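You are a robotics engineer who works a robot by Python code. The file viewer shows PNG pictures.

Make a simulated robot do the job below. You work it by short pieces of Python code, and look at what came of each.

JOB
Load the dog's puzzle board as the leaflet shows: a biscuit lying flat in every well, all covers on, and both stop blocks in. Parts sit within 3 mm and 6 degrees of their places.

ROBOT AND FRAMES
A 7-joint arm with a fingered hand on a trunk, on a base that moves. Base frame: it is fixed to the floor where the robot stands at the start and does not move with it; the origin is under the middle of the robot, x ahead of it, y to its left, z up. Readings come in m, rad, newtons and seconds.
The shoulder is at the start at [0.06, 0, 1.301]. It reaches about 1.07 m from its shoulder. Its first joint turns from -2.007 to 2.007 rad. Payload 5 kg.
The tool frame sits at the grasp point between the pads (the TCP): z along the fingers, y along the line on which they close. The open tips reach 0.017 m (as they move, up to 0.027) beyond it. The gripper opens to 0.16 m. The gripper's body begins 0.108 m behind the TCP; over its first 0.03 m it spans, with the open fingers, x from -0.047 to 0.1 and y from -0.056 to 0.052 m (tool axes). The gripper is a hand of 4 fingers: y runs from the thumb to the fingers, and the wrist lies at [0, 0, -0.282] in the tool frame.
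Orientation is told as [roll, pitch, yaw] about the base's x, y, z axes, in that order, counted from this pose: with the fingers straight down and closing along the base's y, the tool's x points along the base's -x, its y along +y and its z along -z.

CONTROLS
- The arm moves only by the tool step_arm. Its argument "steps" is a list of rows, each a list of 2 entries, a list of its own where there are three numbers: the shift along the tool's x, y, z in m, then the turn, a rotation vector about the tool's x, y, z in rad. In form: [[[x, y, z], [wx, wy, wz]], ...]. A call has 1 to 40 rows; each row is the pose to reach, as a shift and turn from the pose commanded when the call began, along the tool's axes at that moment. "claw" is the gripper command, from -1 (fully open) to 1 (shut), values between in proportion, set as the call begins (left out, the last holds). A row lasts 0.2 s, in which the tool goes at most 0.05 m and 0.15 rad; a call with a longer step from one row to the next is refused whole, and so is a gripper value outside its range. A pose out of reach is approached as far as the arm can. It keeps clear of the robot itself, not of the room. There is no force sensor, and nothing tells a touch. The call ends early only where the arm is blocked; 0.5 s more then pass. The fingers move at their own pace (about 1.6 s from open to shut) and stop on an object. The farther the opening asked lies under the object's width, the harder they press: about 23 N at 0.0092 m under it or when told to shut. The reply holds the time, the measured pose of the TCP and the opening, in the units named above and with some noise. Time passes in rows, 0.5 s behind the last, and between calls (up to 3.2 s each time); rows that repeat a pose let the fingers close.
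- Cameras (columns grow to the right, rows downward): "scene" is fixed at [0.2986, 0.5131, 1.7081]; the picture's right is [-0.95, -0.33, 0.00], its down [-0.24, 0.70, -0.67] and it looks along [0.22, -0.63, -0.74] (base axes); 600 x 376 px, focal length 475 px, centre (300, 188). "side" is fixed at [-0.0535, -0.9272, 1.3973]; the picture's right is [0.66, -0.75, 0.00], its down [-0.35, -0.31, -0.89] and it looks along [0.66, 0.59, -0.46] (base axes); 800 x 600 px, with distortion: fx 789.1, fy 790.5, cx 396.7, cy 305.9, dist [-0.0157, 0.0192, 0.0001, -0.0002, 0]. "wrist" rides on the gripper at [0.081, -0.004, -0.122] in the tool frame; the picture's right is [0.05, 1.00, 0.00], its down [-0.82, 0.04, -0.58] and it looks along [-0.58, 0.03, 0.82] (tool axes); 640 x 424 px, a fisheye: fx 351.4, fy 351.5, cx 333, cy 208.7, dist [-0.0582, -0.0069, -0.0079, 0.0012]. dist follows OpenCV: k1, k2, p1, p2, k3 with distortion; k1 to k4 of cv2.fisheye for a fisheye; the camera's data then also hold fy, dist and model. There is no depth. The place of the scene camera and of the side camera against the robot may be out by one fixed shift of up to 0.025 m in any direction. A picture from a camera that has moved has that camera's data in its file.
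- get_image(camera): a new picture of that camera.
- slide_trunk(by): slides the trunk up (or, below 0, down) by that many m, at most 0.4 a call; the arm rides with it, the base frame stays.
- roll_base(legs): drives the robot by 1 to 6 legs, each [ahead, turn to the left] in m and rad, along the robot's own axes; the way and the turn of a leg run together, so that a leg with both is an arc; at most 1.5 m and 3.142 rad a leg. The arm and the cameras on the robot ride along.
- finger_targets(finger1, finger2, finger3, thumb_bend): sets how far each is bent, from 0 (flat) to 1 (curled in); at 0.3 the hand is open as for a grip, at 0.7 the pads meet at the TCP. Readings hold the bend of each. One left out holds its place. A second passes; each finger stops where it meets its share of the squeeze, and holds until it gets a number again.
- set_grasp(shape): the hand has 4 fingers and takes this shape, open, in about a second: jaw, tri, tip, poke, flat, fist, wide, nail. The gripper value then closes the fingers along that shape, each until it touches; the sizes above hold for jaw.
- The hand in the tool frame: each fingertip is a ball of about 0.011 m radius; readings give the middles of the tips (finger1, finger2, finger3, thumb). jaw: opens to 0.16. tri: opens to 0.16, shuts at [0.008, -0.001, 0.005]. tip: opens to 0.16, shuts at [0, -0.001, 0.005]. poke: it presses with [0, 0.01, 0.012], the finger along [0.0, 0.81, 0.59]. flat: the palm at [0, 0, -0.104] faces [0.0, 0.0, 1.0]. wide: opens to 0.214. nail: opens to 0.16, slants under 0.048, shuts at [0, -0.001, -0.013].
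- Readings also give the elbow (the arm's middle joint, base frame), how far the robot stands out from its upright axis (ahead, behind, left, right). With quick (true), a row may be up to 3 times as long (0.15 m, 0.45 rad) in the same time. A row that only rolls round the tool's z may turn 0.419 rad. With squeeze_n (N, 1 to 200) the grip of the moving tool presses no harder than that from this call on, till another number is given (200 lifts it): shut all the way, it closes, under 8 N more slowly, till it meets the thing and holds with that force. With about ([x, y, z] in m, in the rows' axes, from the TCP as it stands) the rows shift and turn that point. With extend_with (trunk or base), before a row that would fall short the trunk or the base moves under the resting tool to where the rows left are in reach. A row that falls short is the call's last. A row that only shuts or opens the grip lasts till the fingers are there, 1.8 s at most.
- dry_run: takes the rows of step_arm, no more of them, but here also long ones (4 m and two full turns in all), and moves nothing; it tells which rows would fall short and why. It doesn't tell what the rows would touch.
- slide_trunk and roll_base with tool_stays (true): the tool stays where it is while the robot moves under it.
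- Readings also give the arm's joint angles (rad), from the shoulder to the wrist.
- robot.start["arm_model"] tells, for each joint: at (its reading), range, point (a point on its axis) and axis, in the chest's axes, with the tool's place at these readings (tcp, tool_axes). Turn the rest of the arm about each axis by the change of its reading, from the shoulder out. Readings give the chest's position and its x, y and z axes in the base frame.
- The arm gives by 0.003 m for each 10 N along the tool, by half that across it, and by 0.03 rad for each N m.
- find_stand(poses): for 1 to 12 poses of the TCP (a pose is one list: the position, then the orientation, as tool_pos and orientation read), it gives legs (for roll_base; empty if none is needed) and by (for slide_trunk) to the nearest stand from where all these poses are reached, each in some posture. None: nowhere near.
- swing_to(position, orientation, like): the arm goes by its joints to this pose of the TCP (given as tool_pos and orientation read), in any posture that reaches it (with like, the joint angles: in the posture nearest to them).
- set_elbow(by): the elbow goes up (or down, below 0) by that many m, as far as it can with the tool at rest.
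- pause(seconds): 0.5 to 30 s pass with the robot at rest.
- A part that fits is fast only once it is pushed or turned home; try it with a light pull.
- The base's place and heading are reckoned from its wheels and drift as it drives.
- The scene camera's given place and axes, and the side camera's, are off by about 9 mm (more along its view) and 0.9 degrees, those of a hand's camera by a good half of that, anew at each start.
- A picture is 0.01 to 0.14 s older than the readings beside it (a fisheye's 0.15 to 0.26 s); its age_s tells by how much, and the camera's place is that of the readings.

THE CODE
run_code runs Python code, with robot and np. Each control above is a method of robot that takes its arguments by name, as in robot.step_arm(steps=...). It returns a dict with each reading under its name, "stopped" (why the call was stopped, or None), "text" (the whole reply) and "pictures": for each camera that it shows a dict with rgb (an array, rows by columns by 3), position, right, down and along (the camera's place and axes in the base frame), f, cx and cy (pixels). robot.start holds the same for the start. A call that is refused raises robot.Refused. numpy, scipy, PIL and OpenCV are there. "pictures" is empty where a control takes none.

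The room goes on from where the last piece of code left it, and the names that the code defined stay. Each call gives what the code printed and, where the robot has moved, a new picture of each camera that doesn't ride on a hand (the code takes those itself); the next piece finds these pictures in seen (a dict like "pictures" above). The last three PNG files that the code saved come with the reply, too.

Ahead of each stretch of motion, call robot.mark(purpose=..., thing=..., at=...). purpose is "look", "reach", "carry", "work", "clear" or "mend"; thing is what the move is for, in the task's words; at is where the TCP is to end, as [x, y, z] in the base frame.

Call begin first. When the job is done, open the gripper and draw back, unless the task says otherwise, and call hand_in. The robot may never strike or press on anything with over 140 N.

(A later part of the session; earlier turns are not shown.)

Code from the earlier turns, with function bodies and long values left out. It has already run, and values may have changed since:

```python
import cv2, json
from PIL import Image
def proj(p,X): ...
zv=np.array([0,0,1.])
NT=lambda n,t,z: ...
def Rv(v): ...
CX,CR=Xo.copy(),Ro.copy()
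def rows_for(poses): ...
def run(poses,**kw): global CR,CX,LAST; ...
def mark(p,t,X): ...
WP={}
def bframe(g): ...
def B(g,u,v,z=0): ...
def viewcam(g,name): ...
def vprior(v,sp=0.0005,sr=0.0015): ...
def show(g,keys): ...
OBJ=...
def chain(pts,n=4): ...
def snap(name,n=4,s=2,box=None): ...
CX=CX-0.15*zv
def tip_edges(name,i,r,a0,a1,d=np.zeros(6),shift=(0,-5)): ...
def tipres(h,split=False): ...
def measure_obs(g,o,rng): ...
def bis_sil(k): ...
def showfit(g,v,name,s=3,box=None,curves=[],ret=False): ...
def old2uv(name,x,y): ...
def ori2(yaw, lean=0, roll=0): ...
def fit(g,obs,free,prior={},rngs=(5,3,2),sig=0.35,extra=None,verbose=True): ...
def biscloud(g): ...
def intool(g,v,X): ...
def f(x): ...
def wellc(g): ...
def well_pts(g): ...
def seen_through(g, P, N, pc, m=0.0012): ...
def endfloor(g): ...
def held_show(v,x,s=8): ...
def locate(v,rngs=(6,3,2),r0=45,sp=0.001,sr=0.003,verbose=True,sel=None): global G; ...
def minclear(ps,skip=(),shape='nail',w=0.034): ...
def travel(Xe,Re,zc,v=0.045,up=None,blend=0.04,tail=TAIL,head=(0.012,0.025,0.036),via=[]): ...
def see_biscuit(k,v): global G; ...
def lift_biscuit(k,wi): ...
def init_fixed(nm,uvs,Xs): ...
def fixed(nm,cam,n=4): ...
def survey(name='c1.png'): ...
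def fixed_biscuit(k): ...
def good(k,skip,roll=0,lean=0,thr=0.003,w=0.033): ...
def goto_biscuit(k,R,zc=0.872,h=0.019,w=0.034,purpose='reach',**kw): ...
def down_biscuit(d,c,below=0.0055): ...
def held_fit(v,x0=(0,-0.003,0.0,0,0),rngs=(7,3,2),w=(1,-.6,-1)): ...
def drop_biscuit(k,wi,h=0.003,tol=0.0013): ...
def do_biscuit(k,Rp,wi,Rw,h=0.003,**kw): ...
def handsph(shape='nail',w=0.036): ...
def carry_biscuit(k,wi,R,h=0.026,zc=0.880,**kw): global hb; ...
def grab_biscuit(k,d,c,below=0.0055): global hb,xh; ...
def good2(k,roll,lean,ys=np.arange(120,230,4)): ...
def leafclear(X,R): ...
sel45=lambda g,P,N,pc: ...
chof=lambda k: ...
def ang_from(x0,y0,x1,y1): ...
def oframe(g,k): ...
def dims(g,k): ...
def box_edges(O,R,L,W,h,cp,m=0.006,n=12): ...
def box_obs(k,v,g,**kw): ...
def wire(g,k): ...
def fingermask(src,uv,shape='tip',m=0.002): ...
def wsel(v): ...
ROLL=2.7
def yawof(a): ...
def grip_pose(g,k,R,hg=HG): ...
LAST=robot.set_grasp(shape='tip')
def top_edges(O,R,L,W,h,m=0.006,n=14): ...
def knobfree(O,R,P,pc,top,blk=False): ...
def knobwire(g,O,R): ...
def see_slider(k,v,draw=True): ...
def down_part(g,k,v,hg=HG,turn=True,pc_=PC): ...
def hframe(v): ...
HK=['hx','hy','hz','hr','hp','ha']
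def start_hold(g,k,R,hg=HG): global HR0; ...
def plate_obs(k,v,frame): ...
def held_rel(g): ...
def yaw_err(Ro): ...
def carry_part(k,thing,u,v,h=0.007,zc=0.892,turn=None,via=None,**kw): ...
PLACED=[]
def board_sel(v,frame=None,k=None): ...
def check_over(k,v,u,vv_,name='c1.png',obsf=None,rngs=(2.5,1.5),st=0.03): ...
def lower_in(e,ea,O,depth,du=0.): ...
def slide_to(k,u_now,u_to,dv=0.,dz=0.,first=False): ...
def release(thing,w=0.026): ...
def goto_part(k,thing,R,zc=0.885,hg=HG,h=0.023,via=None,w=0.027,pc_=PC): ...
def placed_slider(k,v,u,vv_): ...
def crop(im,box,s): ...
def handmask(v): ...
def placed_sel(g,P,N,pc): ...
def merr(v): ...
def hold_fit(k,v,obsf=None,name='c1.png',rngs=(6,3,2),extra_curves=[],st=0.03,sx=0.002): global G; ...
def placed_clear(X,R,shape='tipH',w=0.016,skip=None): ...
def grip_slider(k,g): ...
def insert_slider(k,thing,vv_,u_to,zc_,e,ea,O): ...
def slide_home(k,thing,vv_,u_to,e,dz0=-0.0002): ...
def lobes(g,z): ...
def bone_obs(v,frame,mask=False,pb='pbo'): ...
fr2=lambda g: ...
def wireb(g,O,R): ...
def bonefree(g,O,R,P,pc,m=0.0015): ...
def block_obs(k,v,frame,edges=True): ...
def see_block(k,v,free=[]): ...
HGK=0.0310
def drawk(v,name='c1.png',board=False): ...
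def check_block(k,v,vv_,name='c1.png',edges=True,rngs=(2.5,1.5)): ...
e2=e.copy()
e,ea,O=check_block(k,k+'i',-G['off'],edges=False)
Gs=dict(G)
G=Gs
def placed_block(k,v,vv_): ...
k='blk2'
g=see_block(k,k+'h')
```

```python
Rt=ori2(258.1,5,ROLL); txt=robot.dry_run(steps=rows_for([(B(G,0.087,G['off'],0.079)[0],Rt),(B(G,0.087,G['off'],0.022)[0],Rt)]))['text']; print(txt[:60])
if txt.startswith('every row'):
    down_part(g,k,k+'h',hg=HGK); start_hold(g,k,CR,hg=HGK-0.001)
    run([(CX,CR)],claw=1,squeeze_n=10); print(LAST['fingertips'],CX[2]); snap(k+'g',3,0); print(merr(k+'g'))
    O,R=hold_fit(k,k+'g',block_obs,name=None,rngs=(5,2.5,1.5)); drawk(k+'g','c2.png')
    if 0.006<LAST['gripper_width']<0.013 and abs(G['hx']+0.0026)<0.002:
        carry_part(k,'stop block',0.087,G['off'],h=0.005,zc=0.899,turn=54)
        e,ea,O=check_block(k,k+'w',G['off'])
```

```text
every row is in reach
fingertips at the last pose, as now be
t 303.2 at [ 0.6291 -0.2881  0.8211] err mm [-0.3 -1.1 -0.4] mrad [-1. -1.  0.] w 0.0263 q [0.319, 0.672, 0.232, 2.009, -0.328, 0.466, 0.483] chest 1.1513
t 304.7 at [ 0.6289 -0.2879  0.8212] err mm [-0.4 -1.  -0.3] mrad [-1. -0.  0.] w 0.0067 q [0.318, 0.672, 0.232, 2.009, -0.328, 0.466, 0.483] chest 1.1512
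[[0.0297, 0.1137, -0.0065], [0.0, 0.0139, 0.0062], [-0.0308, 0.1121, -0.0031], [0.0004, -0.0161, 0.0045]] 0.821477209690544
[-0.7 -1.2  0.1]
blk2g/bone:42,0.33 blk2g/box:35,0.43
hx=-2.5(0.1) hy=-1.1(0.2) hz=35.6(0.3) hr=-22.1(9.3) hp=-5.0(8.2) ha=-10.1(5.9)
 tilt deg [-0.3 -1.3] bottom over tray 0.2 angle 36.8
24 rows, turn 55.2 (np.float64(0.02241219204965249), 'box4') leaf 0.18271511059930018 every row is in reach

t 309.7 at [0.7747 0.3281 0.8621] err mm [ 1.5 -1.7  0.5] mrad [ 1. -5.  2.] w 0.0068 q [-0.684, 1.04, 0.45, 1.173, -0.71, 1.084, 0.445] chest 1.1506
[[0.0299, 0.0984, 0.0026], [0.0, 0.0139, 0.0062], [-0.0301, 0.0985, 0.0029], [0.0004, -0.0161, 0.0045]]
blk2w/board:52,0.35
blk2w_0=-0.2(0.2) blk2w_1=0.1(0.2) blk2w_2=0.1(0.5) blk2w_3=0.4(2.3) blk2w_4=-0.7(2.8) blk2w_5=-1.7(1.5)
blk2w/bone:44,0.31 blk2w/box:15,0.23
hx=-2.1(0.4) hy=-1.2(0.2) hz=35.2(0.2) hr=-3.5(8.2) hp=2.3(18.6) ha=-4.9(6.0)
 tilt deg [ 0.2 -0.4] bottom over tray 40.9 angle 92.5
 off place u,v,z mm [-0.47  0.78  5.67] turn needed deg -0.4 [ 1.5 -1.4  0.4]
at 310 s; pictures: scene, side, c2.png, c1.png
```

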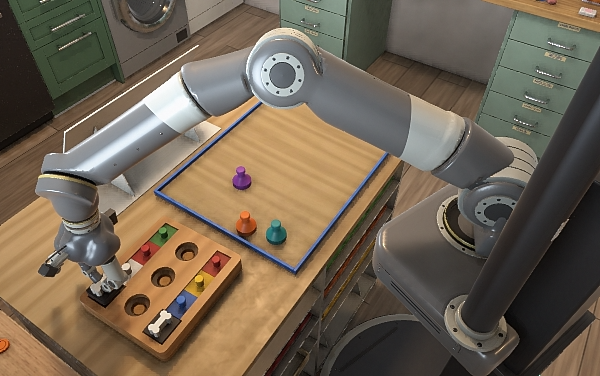

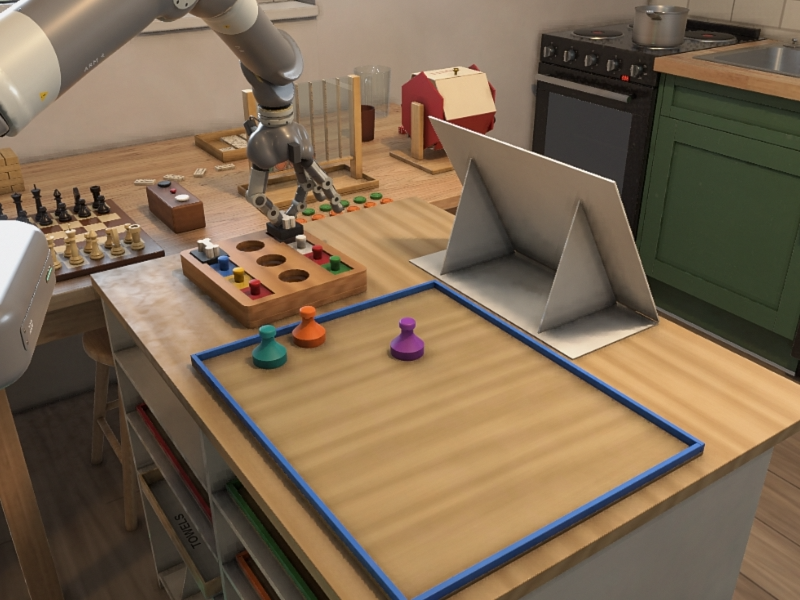

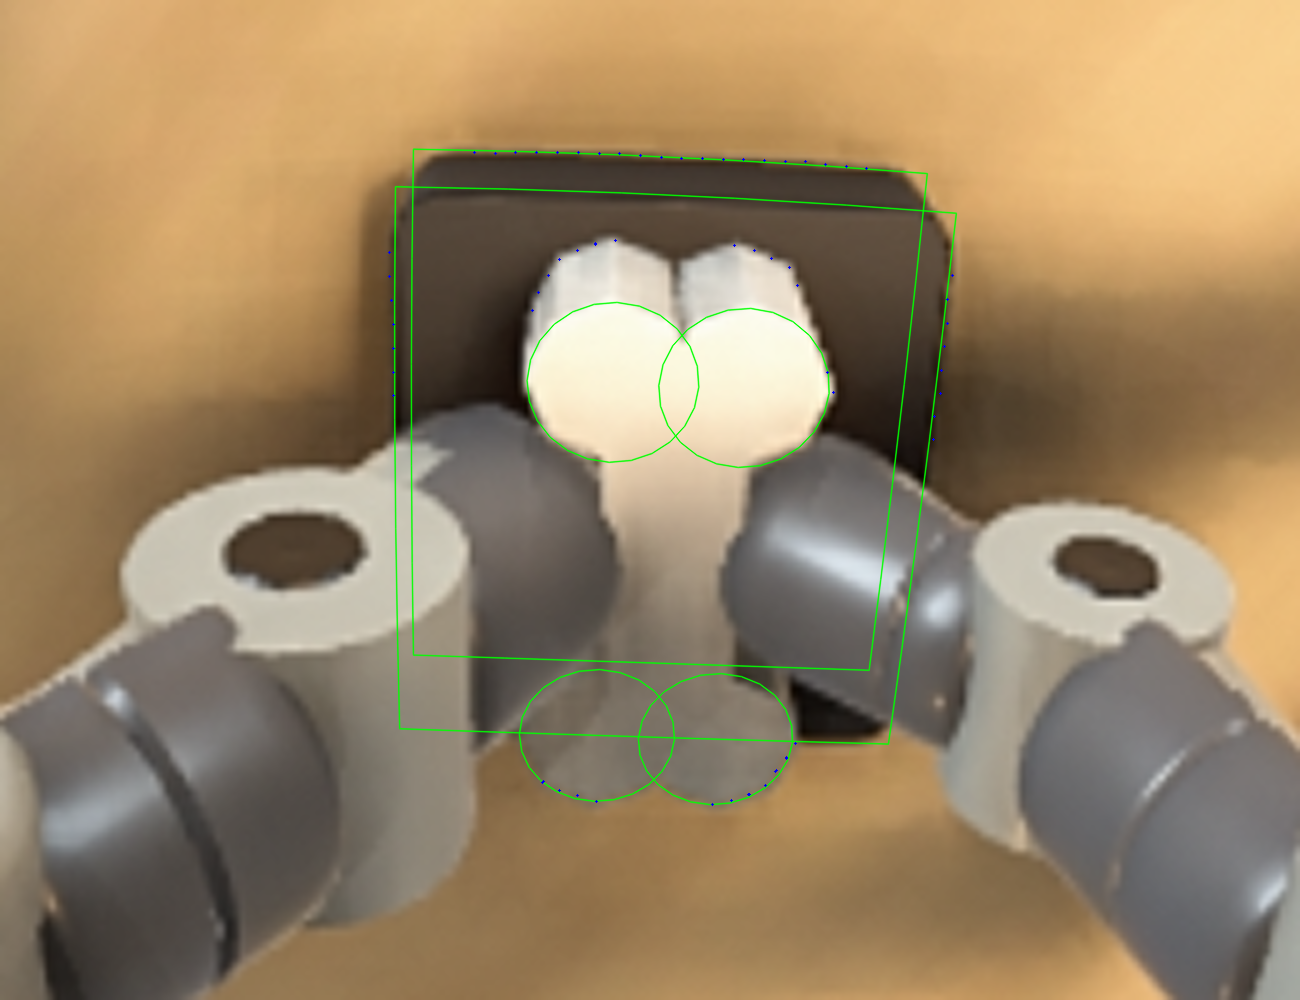

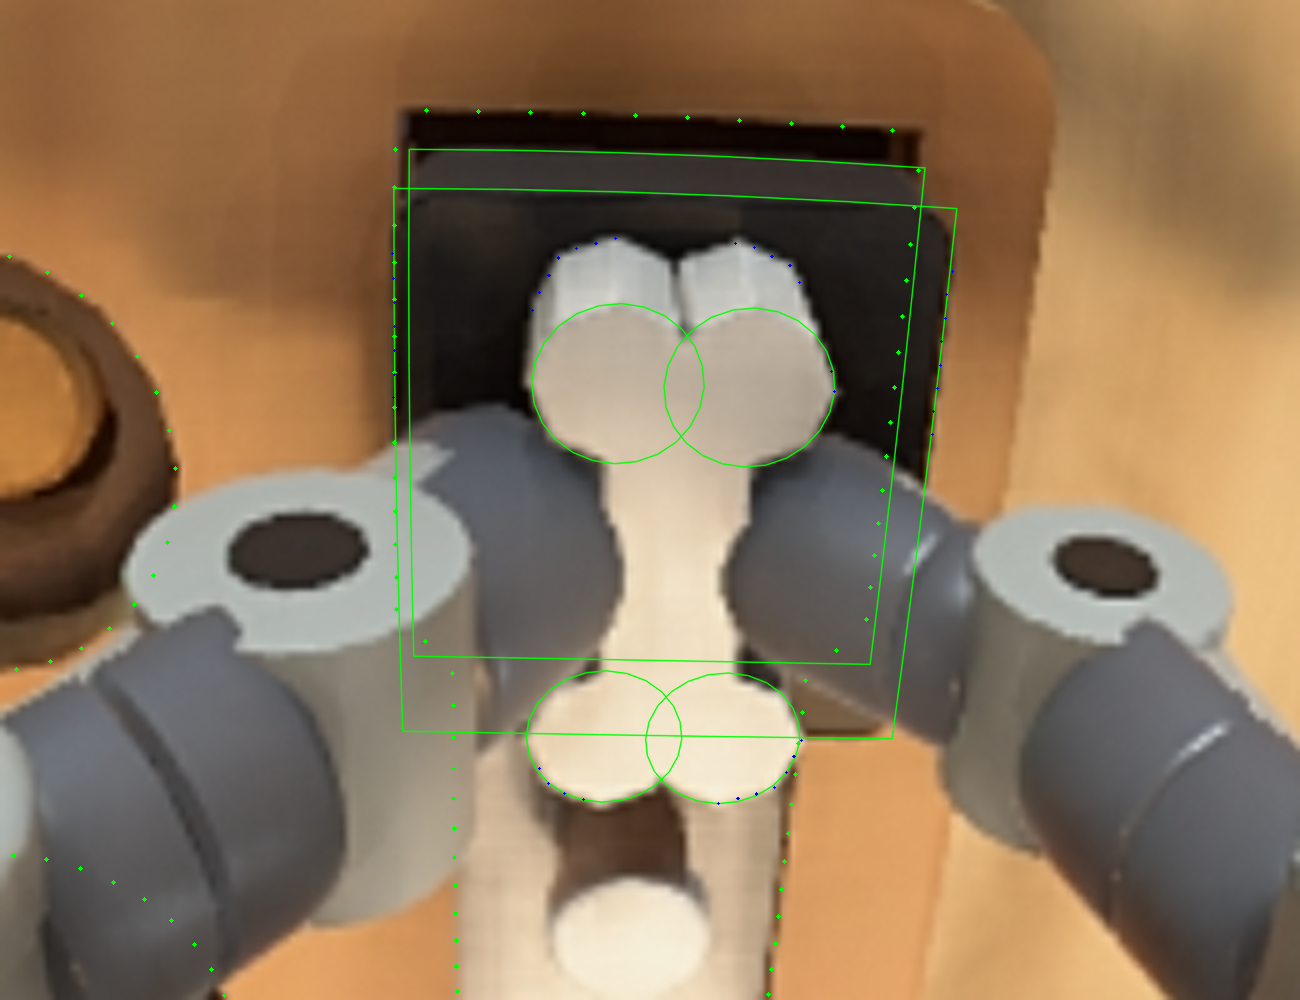

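```python
e2=e.copy(); e2[0]+=0.0008; e2[1]-=0.0005
lower_in(e2,ea,O,CX[2]-0.8428-e[2],du=0.0)
e,ea,O=check_block(k,k+'i',G['off'],edges=False)
```

```text
t 311.4 at [0.7741 0.3306 0.8487] err mm [1.1 1.2 5.9] mrad [ 0.  6. -4.] w 0.0058 q [-0.693, 1.068, 0.442, 1.148, -0.709, 1.087, 0.45] chest 1.1504
blk2i/board:35,0.25
blk2i_0=0.2(0.2) blk2i_1=0.2(0.2) blk2i_2=1.5(0.5) blk2i_3=-2.1(2.3) blk2i_4=1.3(2.9) blk2i_5=0.4(1.8)
blk2i/bone:35,0.50
hx=-1.7(0.7) hy=0.7(0.6) hz=35.2(0.4) hr=3.7(28.1) hp=16.3(27.0) ha=50.2(15.4)
 tilt deg [0.8 0.4] bottom over tray 27.7 angle 95.3
 off place u,v,z mm [ 1.17  2.25 -7.56] turn needed deg -3.16 [1.1 0.9 6.3]
at 311 s; pictures: scene, side, c1.png
```

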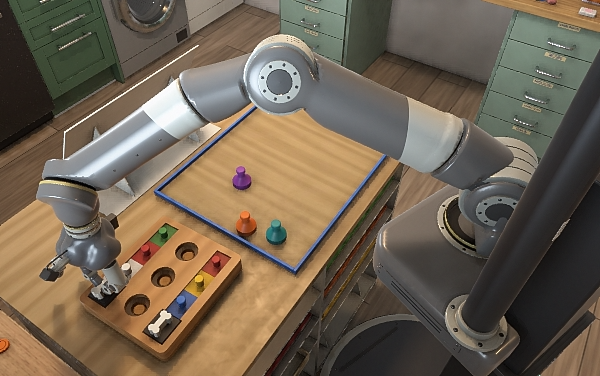

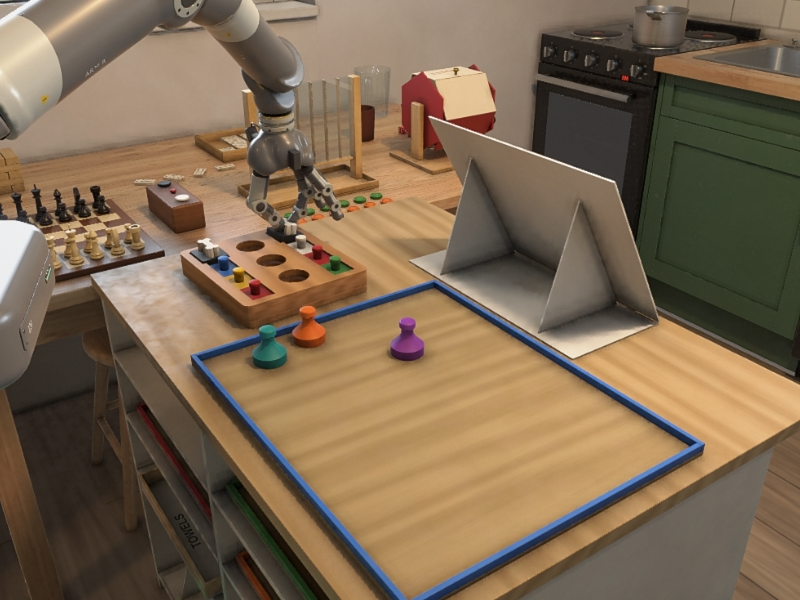

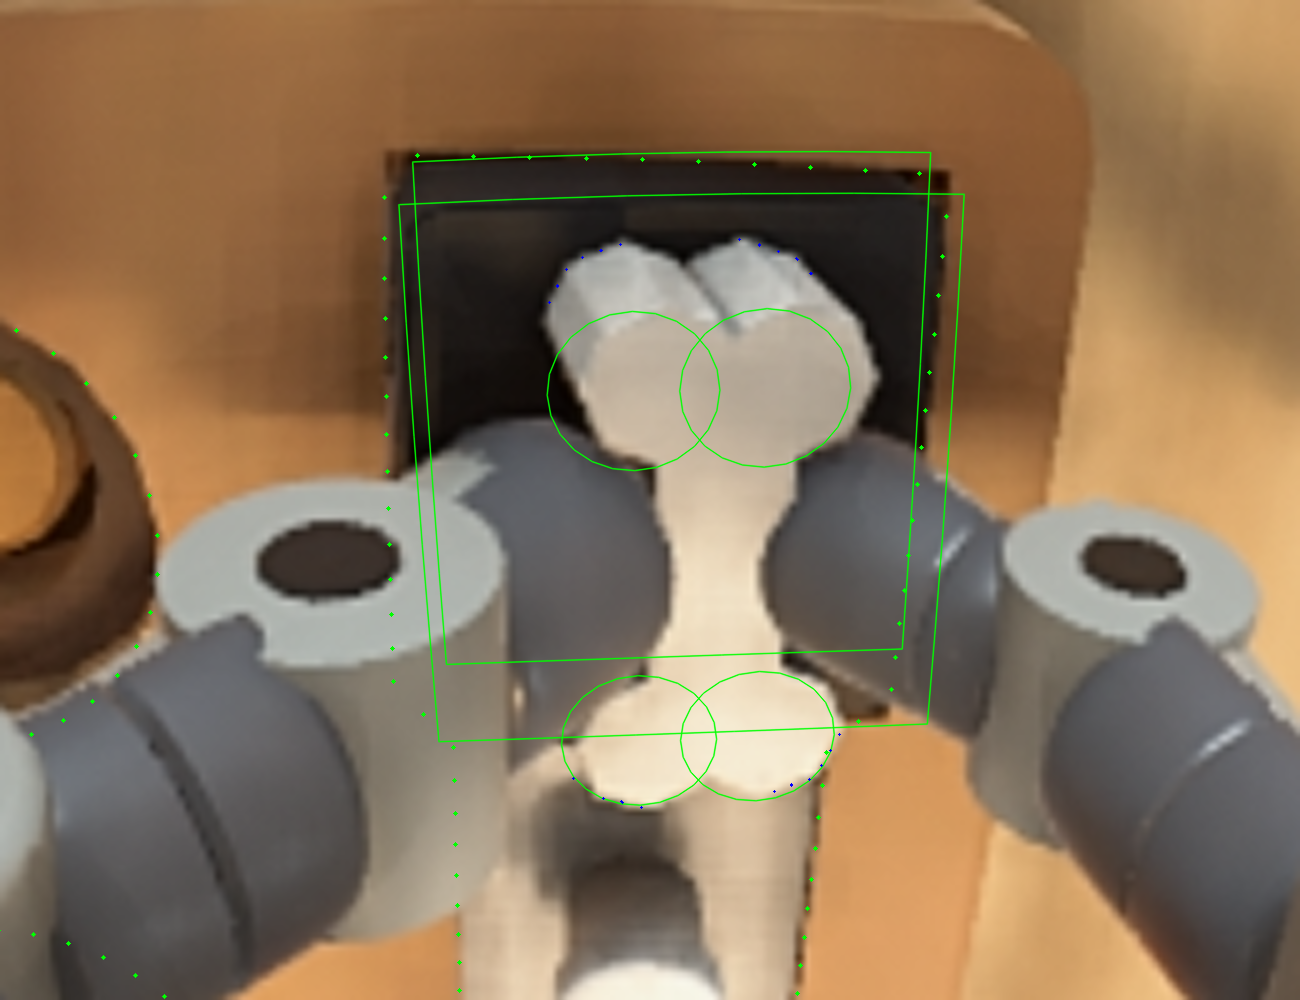

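```python
v='blk2i'; Gk=dict(G)
G.update(hx=-0.002,hy=-0.003,hz=0.0345,hr=0.2,hp=0.,ha=0.)
fr=hframe(v); pr={'hp':(0,0.05)}
G=fit(G,block_obs(k,v,fr,False),HK,pr,rngs=(5,3,2,1.5),sig=0.3); show(G,HK); O,R=fr(G); Ob,U,V=bframe(G); L,W,h=dims(G,k)
for sx in(-1,1):
  for sy in(-1,1):
    p=O+R@[sx*L/2,sy*W/2,0]; print('bottom corner u,v,z',round(((p-Ob)@U-0.087)*1000,1),round(((p-Ob)@V-G['off'])*1000,1),round((p[2]-G['zb'])*1000,1))
drawk(v,'c1.png',True); print(WP[v]['tips'])
# where are the far entry's long edges, as seen in earlier pictures?
for v in['greenw','red1w','whitew','whitel','red1l','blk2w']:
    out=[]
    for sd_ in(-1,1):
        def f(g):
            u=np.linspace(0.061,0.113,27); return B(g,u,g['off']+sd_*g['we']+g['dq'],0),np.tile(-sd_*bframe(g)[2],(27,1))
        g=fit(dict(G,dq=0.),[dict(v=v,f=f,n='e',sel=lambda g,P,N,pc:fingermask(WP[v],proj(pc,P)))],['dq'],{'dq':(0,0.005)},rngs=(2,1.5),verbose=False); out.append((round(g['dq']*1000,2),len(g['_ms'][0][1][0])))
    print(v,out)
```

```text
blk2i/bone:43,0.23
hx=-2.5(0.6) hy=-3.1(0.4) hz=35.3(0.4) hr=176.6(15.8) hp=-3.3(24.6) ha=-11.1(6.8)
bottom corner u,v,z -27.3 23.2 -12.2
bottom corner u,v,z -27.6 -25.8 -3.2
bottom corner u,v,z 28.5 22.7 -12.6
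bottom corner u,v,z 28.2 -26.2 -3.6
[[ 0.0299  0.0984  0.0026]
 [-0.0007  0.0167  0.0079]
 [-0.0301  0.0971  0.0041]
 [ 0.0006 -0.0121  0.0021]]
greenw [(np.float64(0.0), 0), (np.float64(0.0), 0)]
red1w [(np.float64(-0.92), 1), (np.float64(-0.03), 27)]
whitew [(np.float64(0.0), 0), (np.float64(-0.0), 27)]
whitel [(np.float64(0.0), 0), (np.float64(-0.02), 27)]
red1l [(np.float64(-0.01), 5), (np.float64(-0.02), 27)]
blk2w [(np.float64(-0.01), 14), (np.float64(0.29), 2)]
at 311 s; pictures: c1.png
```

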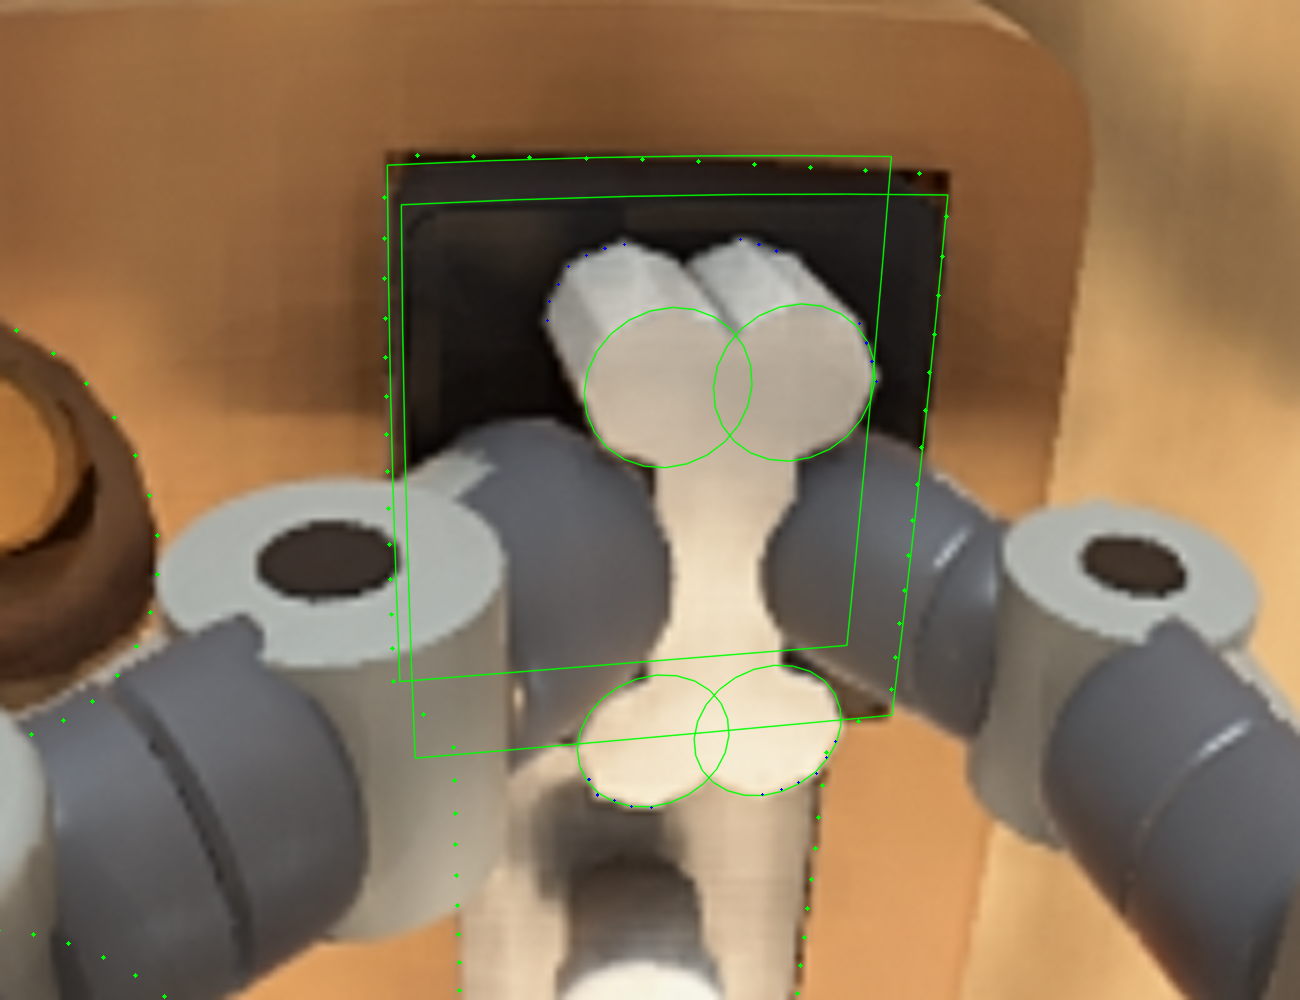

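```python
Ob,U,V=bframe(G); X0=CX.copy()
mark('mend','stop block',X0+0.0008*V)
run([(X0+a*V+b*zv,CR) for a,b in((0.0006,0.004),(0.0010,0.009),(0.0010,0.0122),(0.0010,0.0126))])
G.update(hx=-0.0022,hy=-0.001,hz=0.0352,hr=0.01,hp=0.,ha=0.)
v=k+'j'; snap(v,4,0); fr=hframe(v); s0=board_sel(v,fr,k)
locate(v,r0=0,sel=lambda g,P,N,pc:s0(g,P,N,pc)&bonefree(g,*fr(g),P,pc,m=0.003))
def blockpose(v,vv_):
    global G
    fr=hframe(v); G=fit(G,block_obs(k,v,fr,False),HK,{'hp':(0,0.03)},rngs=(5,3,2,1.5),sig=0.3); show(G,HK); O,R=fr(G); Ob,U,V=bframe(G); L,W,h=dims(G,k)
    for sx in(-1,1):
      for sy in(-1,1):
        p=O+R@[sx*L/2,sy*W/2,0]; print('bottom corner u,v,z',round(((p-Ob)@U-0.087)*1000,1),round(((p-Ob)@V-vv_)*1000,1),round((p[2]-G['zb'])*1000,1))
    drawk(v,'c1.png',True); print(WP[v]['tips'],merr(v)); return O,R
O,R=blockpose(v,G['off'])
```

```text
t 312.5 at [0.7748 0.3298 0.8538] err mm [ 0.8  0.4 -1.6] mrad [-0.  4. -2.] w 0.0037 q [-0.691, 1.052, 0.442, 1.157, -0.707, 1.091, 0.449] chest 1.1509
blk2j/board:40,0.22
blk2j_0=-0.3(0.2) blk2j_1=1.2(0.2) blk2j_2=-0.1(0.5) blk2j_3=-0.2(2.3) blk2j_4=0.0(2.8) blk2j_5=-0.9(1.7)
blk2j/bone:43,0.27
hx=-1.9(0.6) hy=-0.6(0.3) hz=37.1(0.4) hr=25.7(13.3) hp=15.5(24.5) ha=-6.4(6.2)
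bottom corner u,v,z -26.2 25.6 -4.4
bottom corner u,v,z -26.2 -24.1 -3.0
bottom corner u,v,z 29.6 25.6 -3.6
bottom corner u,v,z 29.6 -24.1 -2.2
[[ 0.0299  0.0984  0.0026]
 [-0.0005  0.0151  0.0075]
 [-0.0295  0.0944  0.0033]
 [ 0.     -0.015   0.0047]] [ 0.1  0.4 -0.8]
at 313 s; pictures: scene, side, c1.png
```

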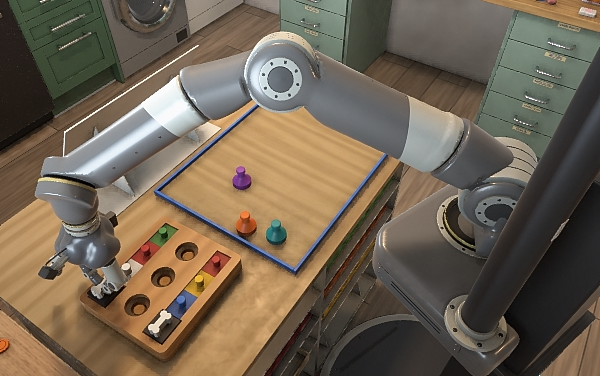

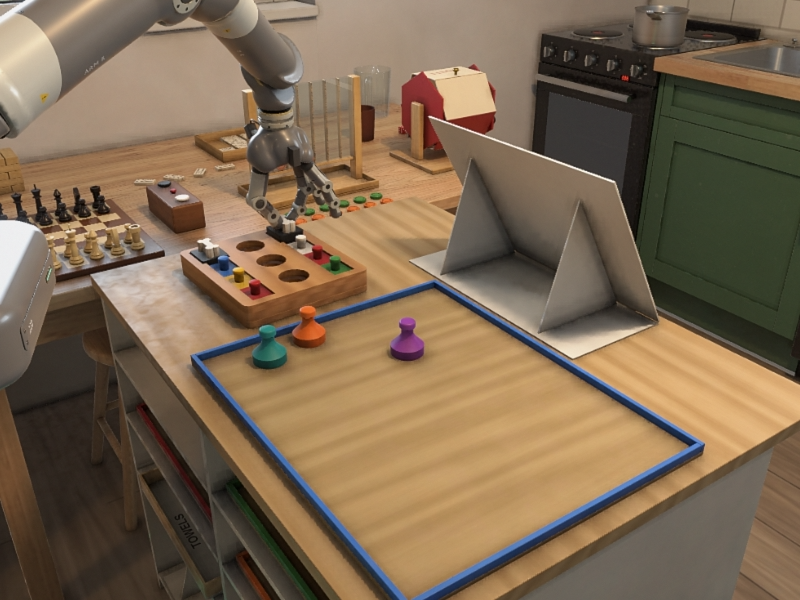

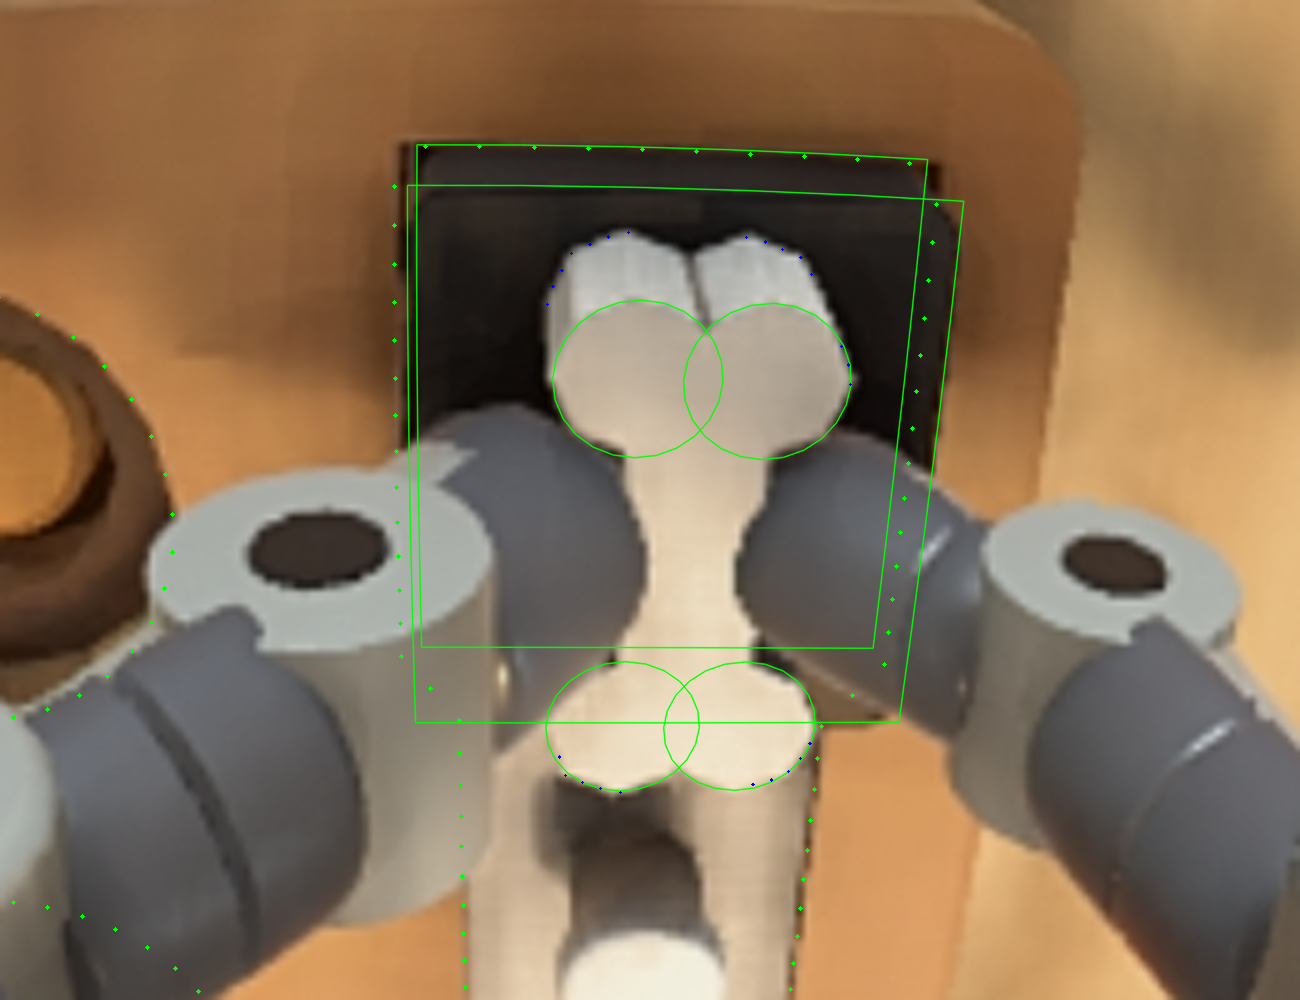

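```python
X0=CX-0.0011*U-0.0001*V; D=CX[2]-0.8440
run([(X0-z*zv,CR) for z in(0.0006,0.003,0.006,0.009,D-0.0006,D)])
v=k+'m'; snap(v,4,0); fr=hframe(v); s0=board_sel(v,fr,k)
locate(v,r0=0,sel=lambda g,P,N,pc:s0(g,P,N,pc)&bonefree(g,*fr(g),P,pc,m=0.003)); O,R=blockpose(v,G['off'])
```

```text
t 313.9 at [0.7739 0.3269 0.8457] err mm [-0.  -1.4  1.7] mrad [-2.  3. -2.] w 0.0043 q [-0.693, 1.066, 0.436, 1.159, -0.705, 1.072, 0.456] chest 1.1511
blk2m/board:36,0.14
blk2m_0=-0.1(0.2) blk2m_1=1.3(0.2) blk2m_2=0.7(0.5) blk2m_3=-0.7(2.3) blk2m_4=0.6(2.8) blk2m_5=-0.1(1.7)
blk2m/bone:42,0.24
hx=-1.9(0.6) hy=-0.8(0.3) hz=36.7(0.4) hr=6.2(12.3) hp=14.8(24.1) ha=-8.7(5.7)
bottom corner u,v,z -28.1 25.3 -12.5
bottom corner u,v,z -27.9 -24.5 -12.1
bottom corner u,v,z 27.7 25.5 -11.7
bottom corner u,v,z 27.9 -24.3 -11.3
[[ 0.0299  0.0984  0.0026]
 [ 0.0006  0.0144  0.0075]
 [-0.0295  0.0944  0.0033]
 [ 0.     -0.015   0.0047]] [-0.1 -0.8  1.7]
at 314 s; pictures: scene, side, c1.png
```

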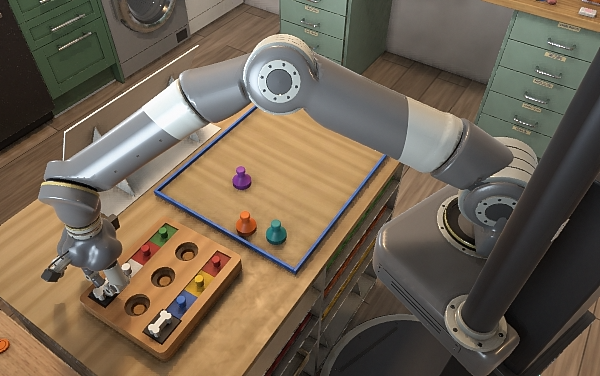

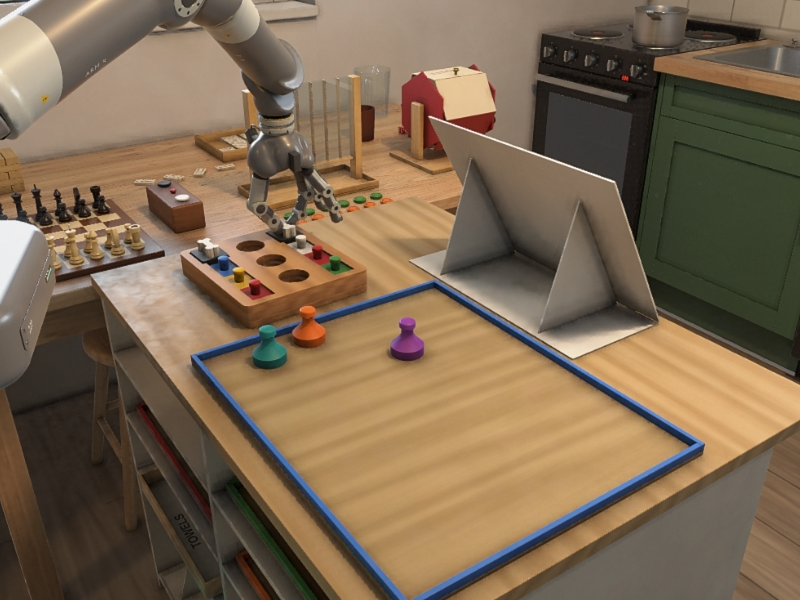

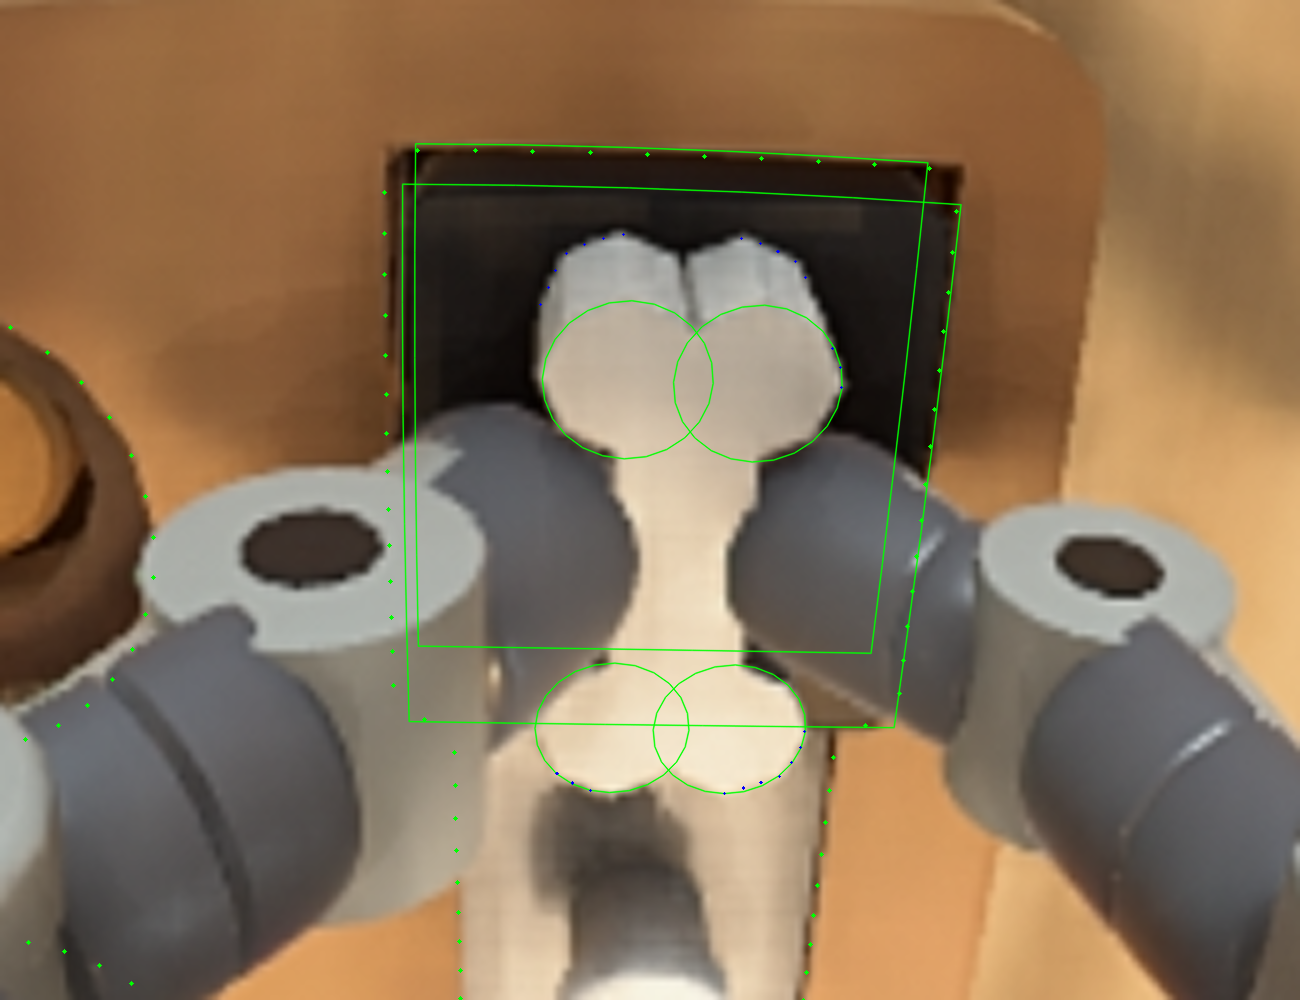

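```python
release('stop block',w=0.025); PLACED.append((0.087,G['off'],'k')); snap(k+'y',3,0); placed_block(k,k+'y',G['off'])
cd=fixed('Dm','side',8); cs=fixed('Sm','scene',8)
CONES=('orange','purple','teal')
for kk in CONES: G[kk+'n'],G[kk+'t'],G[kk+'a']=OBJ[kk][0],OBJ[kk][1],0.
G.update(cr=0.024,ch=0.014,cR=0.011,cK=0.058,cH=0.049)
_c72=np.c_[np.cos(np.linspace(0,2*np.pi,72,endpoint=False)),np.sin(np.linspace(0,2*np.pi,72,endpoint=False)),np.zeros(72)]
def cone_rings(g): return [_c72*g['cr'],_c72*g['cr']+g['ch']*zv,_c72*g['cR']+g['cH']*zv,_c72*g['cR']+(g['cK']-0.001)*zv,_c72*(g['cR']-0.001)+g['cK']*zv]
def cone_obs(k,v,frame,mask=False):
    def sil(g):
        O,R=frame(g); return O+np.vstack(cone_rings(g))@R.T
    sel=(lambda g,P,N,pc:fingermask(WP[v],proj(pc,P),m=0.001)) if mask else (lambda g,P,N,pc:np.ones(len(P),bool))
    return [dict(v=v,sil=sil,n=k,w=chof(k),thr=4,mask=False,pb='pbc',sel=sel,k=60)]
def wirec(g,O,R): return [O+np.vstack([r_,r_[:1]])@R.T for r_ in cone_rings(g)]
views=[]
for v in WP:
    p=WP[v]
    if p.get('fixed') or 'Xb' not in p or 'tips' not in p: continue
    c=viewcam(G,v)
    for kk in CONES:
        P=NT(G[kk+'n'],G[kk+'t'],G['zt']+0.025); d=P-c['position']
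        if d@c['along']>0.5*np.linalg.norm(d):
            u=proj(c,P[None])[0]
            if 70<u[0]<570 and 50<u[1]<370 and np.linalg.norm(d)<0.3: views.append((v,kk,u.round().astype(int).tolist(),round(float(np.linalg.norm(d)),3)))
print(views)
obs=[]
for kk in CONES:
    for v in('Dm','Sm'): obs+=cone_obs(kk,v,(lambda kk:(lambda g:oframe(g,kk)))(kk))
fr_=[kk+a for kk in CONES for a in'nt']+['cr','ch','cR','cK']; pr=dict(pbc=(0,0.0002))
gC=fit(G,obs,fr_+['pbc'],pr,rngs=(4,2,1.5)); show(gC,fr_+['pbc'])
ims=[]
for v,r0 in(('Dm',30),('Sm',18)):
    row=[]
    for kk in CONES:
        c=viewcam(gC,v); u=proj(c,NT(gC[kk+'n'],gC[kk+'t'],G['zt']+0.025)[None])[0].astype(int); box=(u[0]-r0,u[1]-r0,u[0]+r0,u[1]+r0)
        row.append(cv2.resize(showfit(gC,v,None,8 if r0>20 else 13,box,wirec(gC,*oframe(gC,kk)),ret=True),(480,480)))
    ims.append(np.hstack(row))
Image.fromarray(np.vstack(ims)).save('c1.png')
```

```text
t 315.4 at [0.7747 0.3271 0.8435] err mm [ 0.8 -1.2 -0.5] mrad [-2.  3. -2.] w 0.0268 q [-0.693, 1.068, 0.436, 1.161, -0.705, 1.068, 0.457] chest 1.151
[[0.0302, 0.1242, -0.0138], [0.0003, 0.0226, 0.0058], [-0.0306, 0.1232, -0.0137], [0.001, -0.0269, 0.0041]]
blk2 rests at u,v,z mm off -0.5 0.2 1.1 turn deg -0.1
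[('a2', 'orange', [222, 125], 0.251), ('a2', 'teal', [255, 213], 0.282), ('a3', 'orange', [168, 250], 0.215), ('a3', 'teal', [263, 316], 0.239), ('a4', 'orange', [169, 250], 0.214), ('a4', 'teal', [264, 316], 0.238), ('a5', 'orange', [124, 236], 0.221), ('a5', 'teal', [232, 295], 0.223), ('a6', 'orange', [111, 261], 0.207), ('a6', 'teal', [226, 323], 0.209), ('a7', 'orange', [112, 262], 0.207), ('a7', 'teal', [228, 323], 0.209), ('a8', 'orange', [113, 260], 0.208), ('a8', 'teal', [228, 321], 0.21), ('a9', 'orange', [133, 224], 0.229), ('a9', 'teal', [236, 280], 0.231), ('b9h', 'teal', [86, 209], 0.199), ('d1', 'orange', [72, 279], 0.223), ('d1', 'teal', [183, 322], 0.199), ('d2', 'orange', [72, 278], 0.224), ('d2', 'teal', [182, 322], 0.199), ('b6h', 'orange', [84, 258], 0.231), ('b6h', 'teal', [191, 297], 0.208), ('b7w', 'orange', [535, 243], 0.258), ('b7x', 'orange', [548, 265], 0.244), ('b7y', 'orange', [548, 265], 0.244), ('b9x', 'orange', [502, 332], 0.286), ('b9y', 'orange', [503, 331], 0.288), ('b4h', 'orange', [99, 230], 0.205), ('b4h', 'teal', [206, 304], 0.211), ('b4g', 'orange', [82, 253], 0.194), ('b4g', 'teal', [197, 330], 0.2), ('b5h', 'teal', [127, 301], 0.243), ('b5g', 'teal', [117, 321], 0.232), ('b1h', 'purple', [471, 328], 0.235), ('b1g', 'purple', [476, 351], 0.227), ('greenk', 'orange', [498, 325], 0.292), ('greeny', 'orange', [498, 325], 0.291), ('red2h', 'purple', [278, 362], 0.28), ('red2k', 'orange', [568, 147], 0.223), ('red2k', 'teal', [553, 248], 0.261), ('red2l', 'orange', [558, 145], 0.218), ('red2l', 'teal', [544, 248], 0.256), ('red2y', 'orange', [556, 145], 0.216), ('red2y', 'teal', [543, 249], 0.255), ('yellowh', 'orange', [90, 127], 0.205), ('yellowh', 'purple', [289, 288], 0.217), ('yellowg', 'purple', [289, 318], 0.201)]
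Dm/orange:60,0.36 Sm/orange:52,0.19 Dm/purple:60,0.33 Sm/purple:55,0.17 Dm/teal:60,0.28 Sm/teal:49,0.34
orangen=651.0(0.2) oranget=15.5(0.3) purplen=752.5(0.3) purplet=-97.9(0.3) tealn=576.2(0.2) tealt=-2.0(0.3) cr=23.9(0.3) ch=16.9(1.3) cR=11.2(0.5) cK=53.1(0.5) pbc=-0.3(0.1)
at 315 s; pictures: scene, side, c1.png
```

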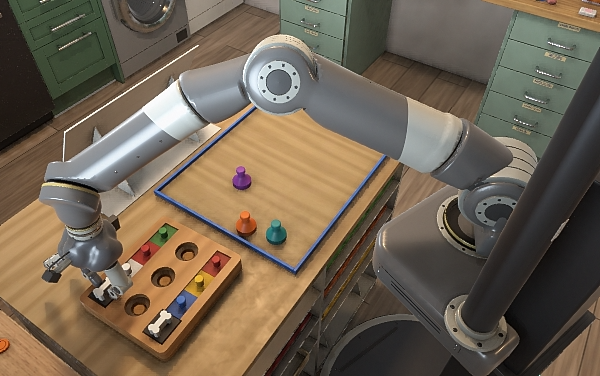

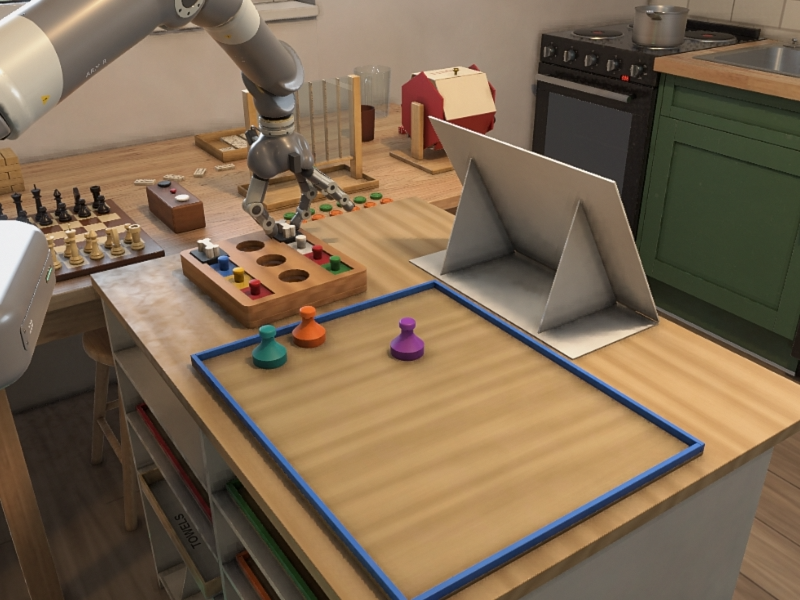

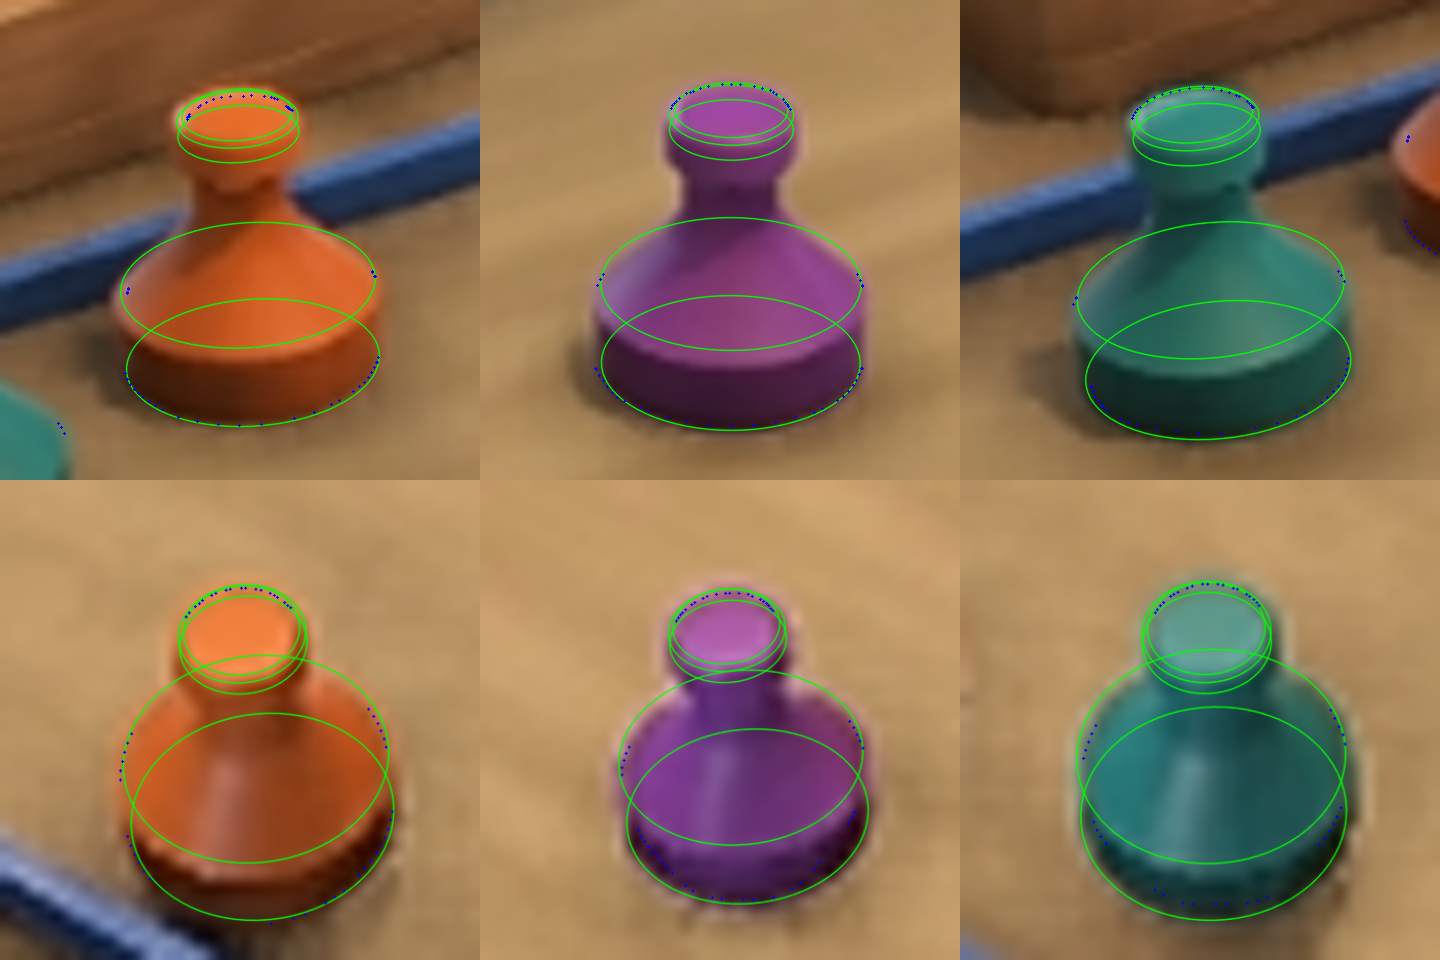

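```python
g=dict(gC); g.update(ch=0.0135,cH=0.0445,cR=0.012,cK=0.054,cr=0.0245,pbc=0.,pbf=0.0005)
wv=[('yellowh','orange'),('yellowg','purple'),('b4h','orange'),('b4h','teal'),('a6','orange'),('a6','teal'),('b9h','teal'),('a9','orange')]
obs=[]; pr=dict(pbc=(0,0.0003),pbf=(0.0004,0.0004),ch=(0.0135,0.001))
for kk in CONES:
    for v in('Dm','Sm'): obs+=[dict(o,pb='pbf') for o in cone_obs(kk,v,(lambda kk:(lambda g:oframe(g,kk)))(kk))]
for v,kk in wv:
    obs+=cone_obs(kk,v,(lambda kk:(lambda g:oframe(g,kk)))(kk),True); pr.update(vprior(v,0.001,0.003))
fr_=[kk+a for kk in CONES for a in'nt']+['cr','cR','cK']
gC=fit(g,obs,fr_+list(pr),pr,rngs=(4,2,1.5)); show(gC,fr_+['ch','pbc','pbf'])
ims=[]
for v,kk in wv[:6]:
    c=viewcam(gC,v); u=proj(c,NT(gC[kk+'n'],gC[kk+'t'],G['zt']+0.022)[None])[0].astype(int); r0=68; box=(max(u[0]-r0,0),u[1]-r0,max(u[0]-r0,0)+2*r0,u[1]+r0)
    ims.append(cv2.resize(showfit(gC,v,None,4,box,wirec(gC,*oframe(gC,kk)),ret=True),(480,480)))
Image.fromarray(np.vstack([np.hstack(ims[:3]),np.hstack(ims[3:])])).save('c1.png')
```

```text
Dm/orange:60,0.32 Sm/orange:52,0.19 Dm/purple:60,0.37 Sm/purple:49,0.20 Dm/teal:60,0.57 Sm/teal:44,0.18 yellowh/orange:60,0.20 yellowg/purple:60,0.13 b4h/orange:22,0.14 b4h/teal:13,0.31 a6/orange:16,0.10 a6/teal:29,0.14 b9h/teal:47,0.14 a9/orange:24,0.09
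orangen=651.2(0.2) oranget=16.1(0.2) purplen=752.6(0.3) purplet=-97.7(0.3) tealn=576.0(0.2) tealt=-2.3(0.3) cr=24.3(0.2) cR=11.2(0.2) cK=52.8(0.3) ch=14.8(0.4) pbc=-0.1(0.3) pbf=-0.3(0.1)
at 315 s; pictures: c1.png
```

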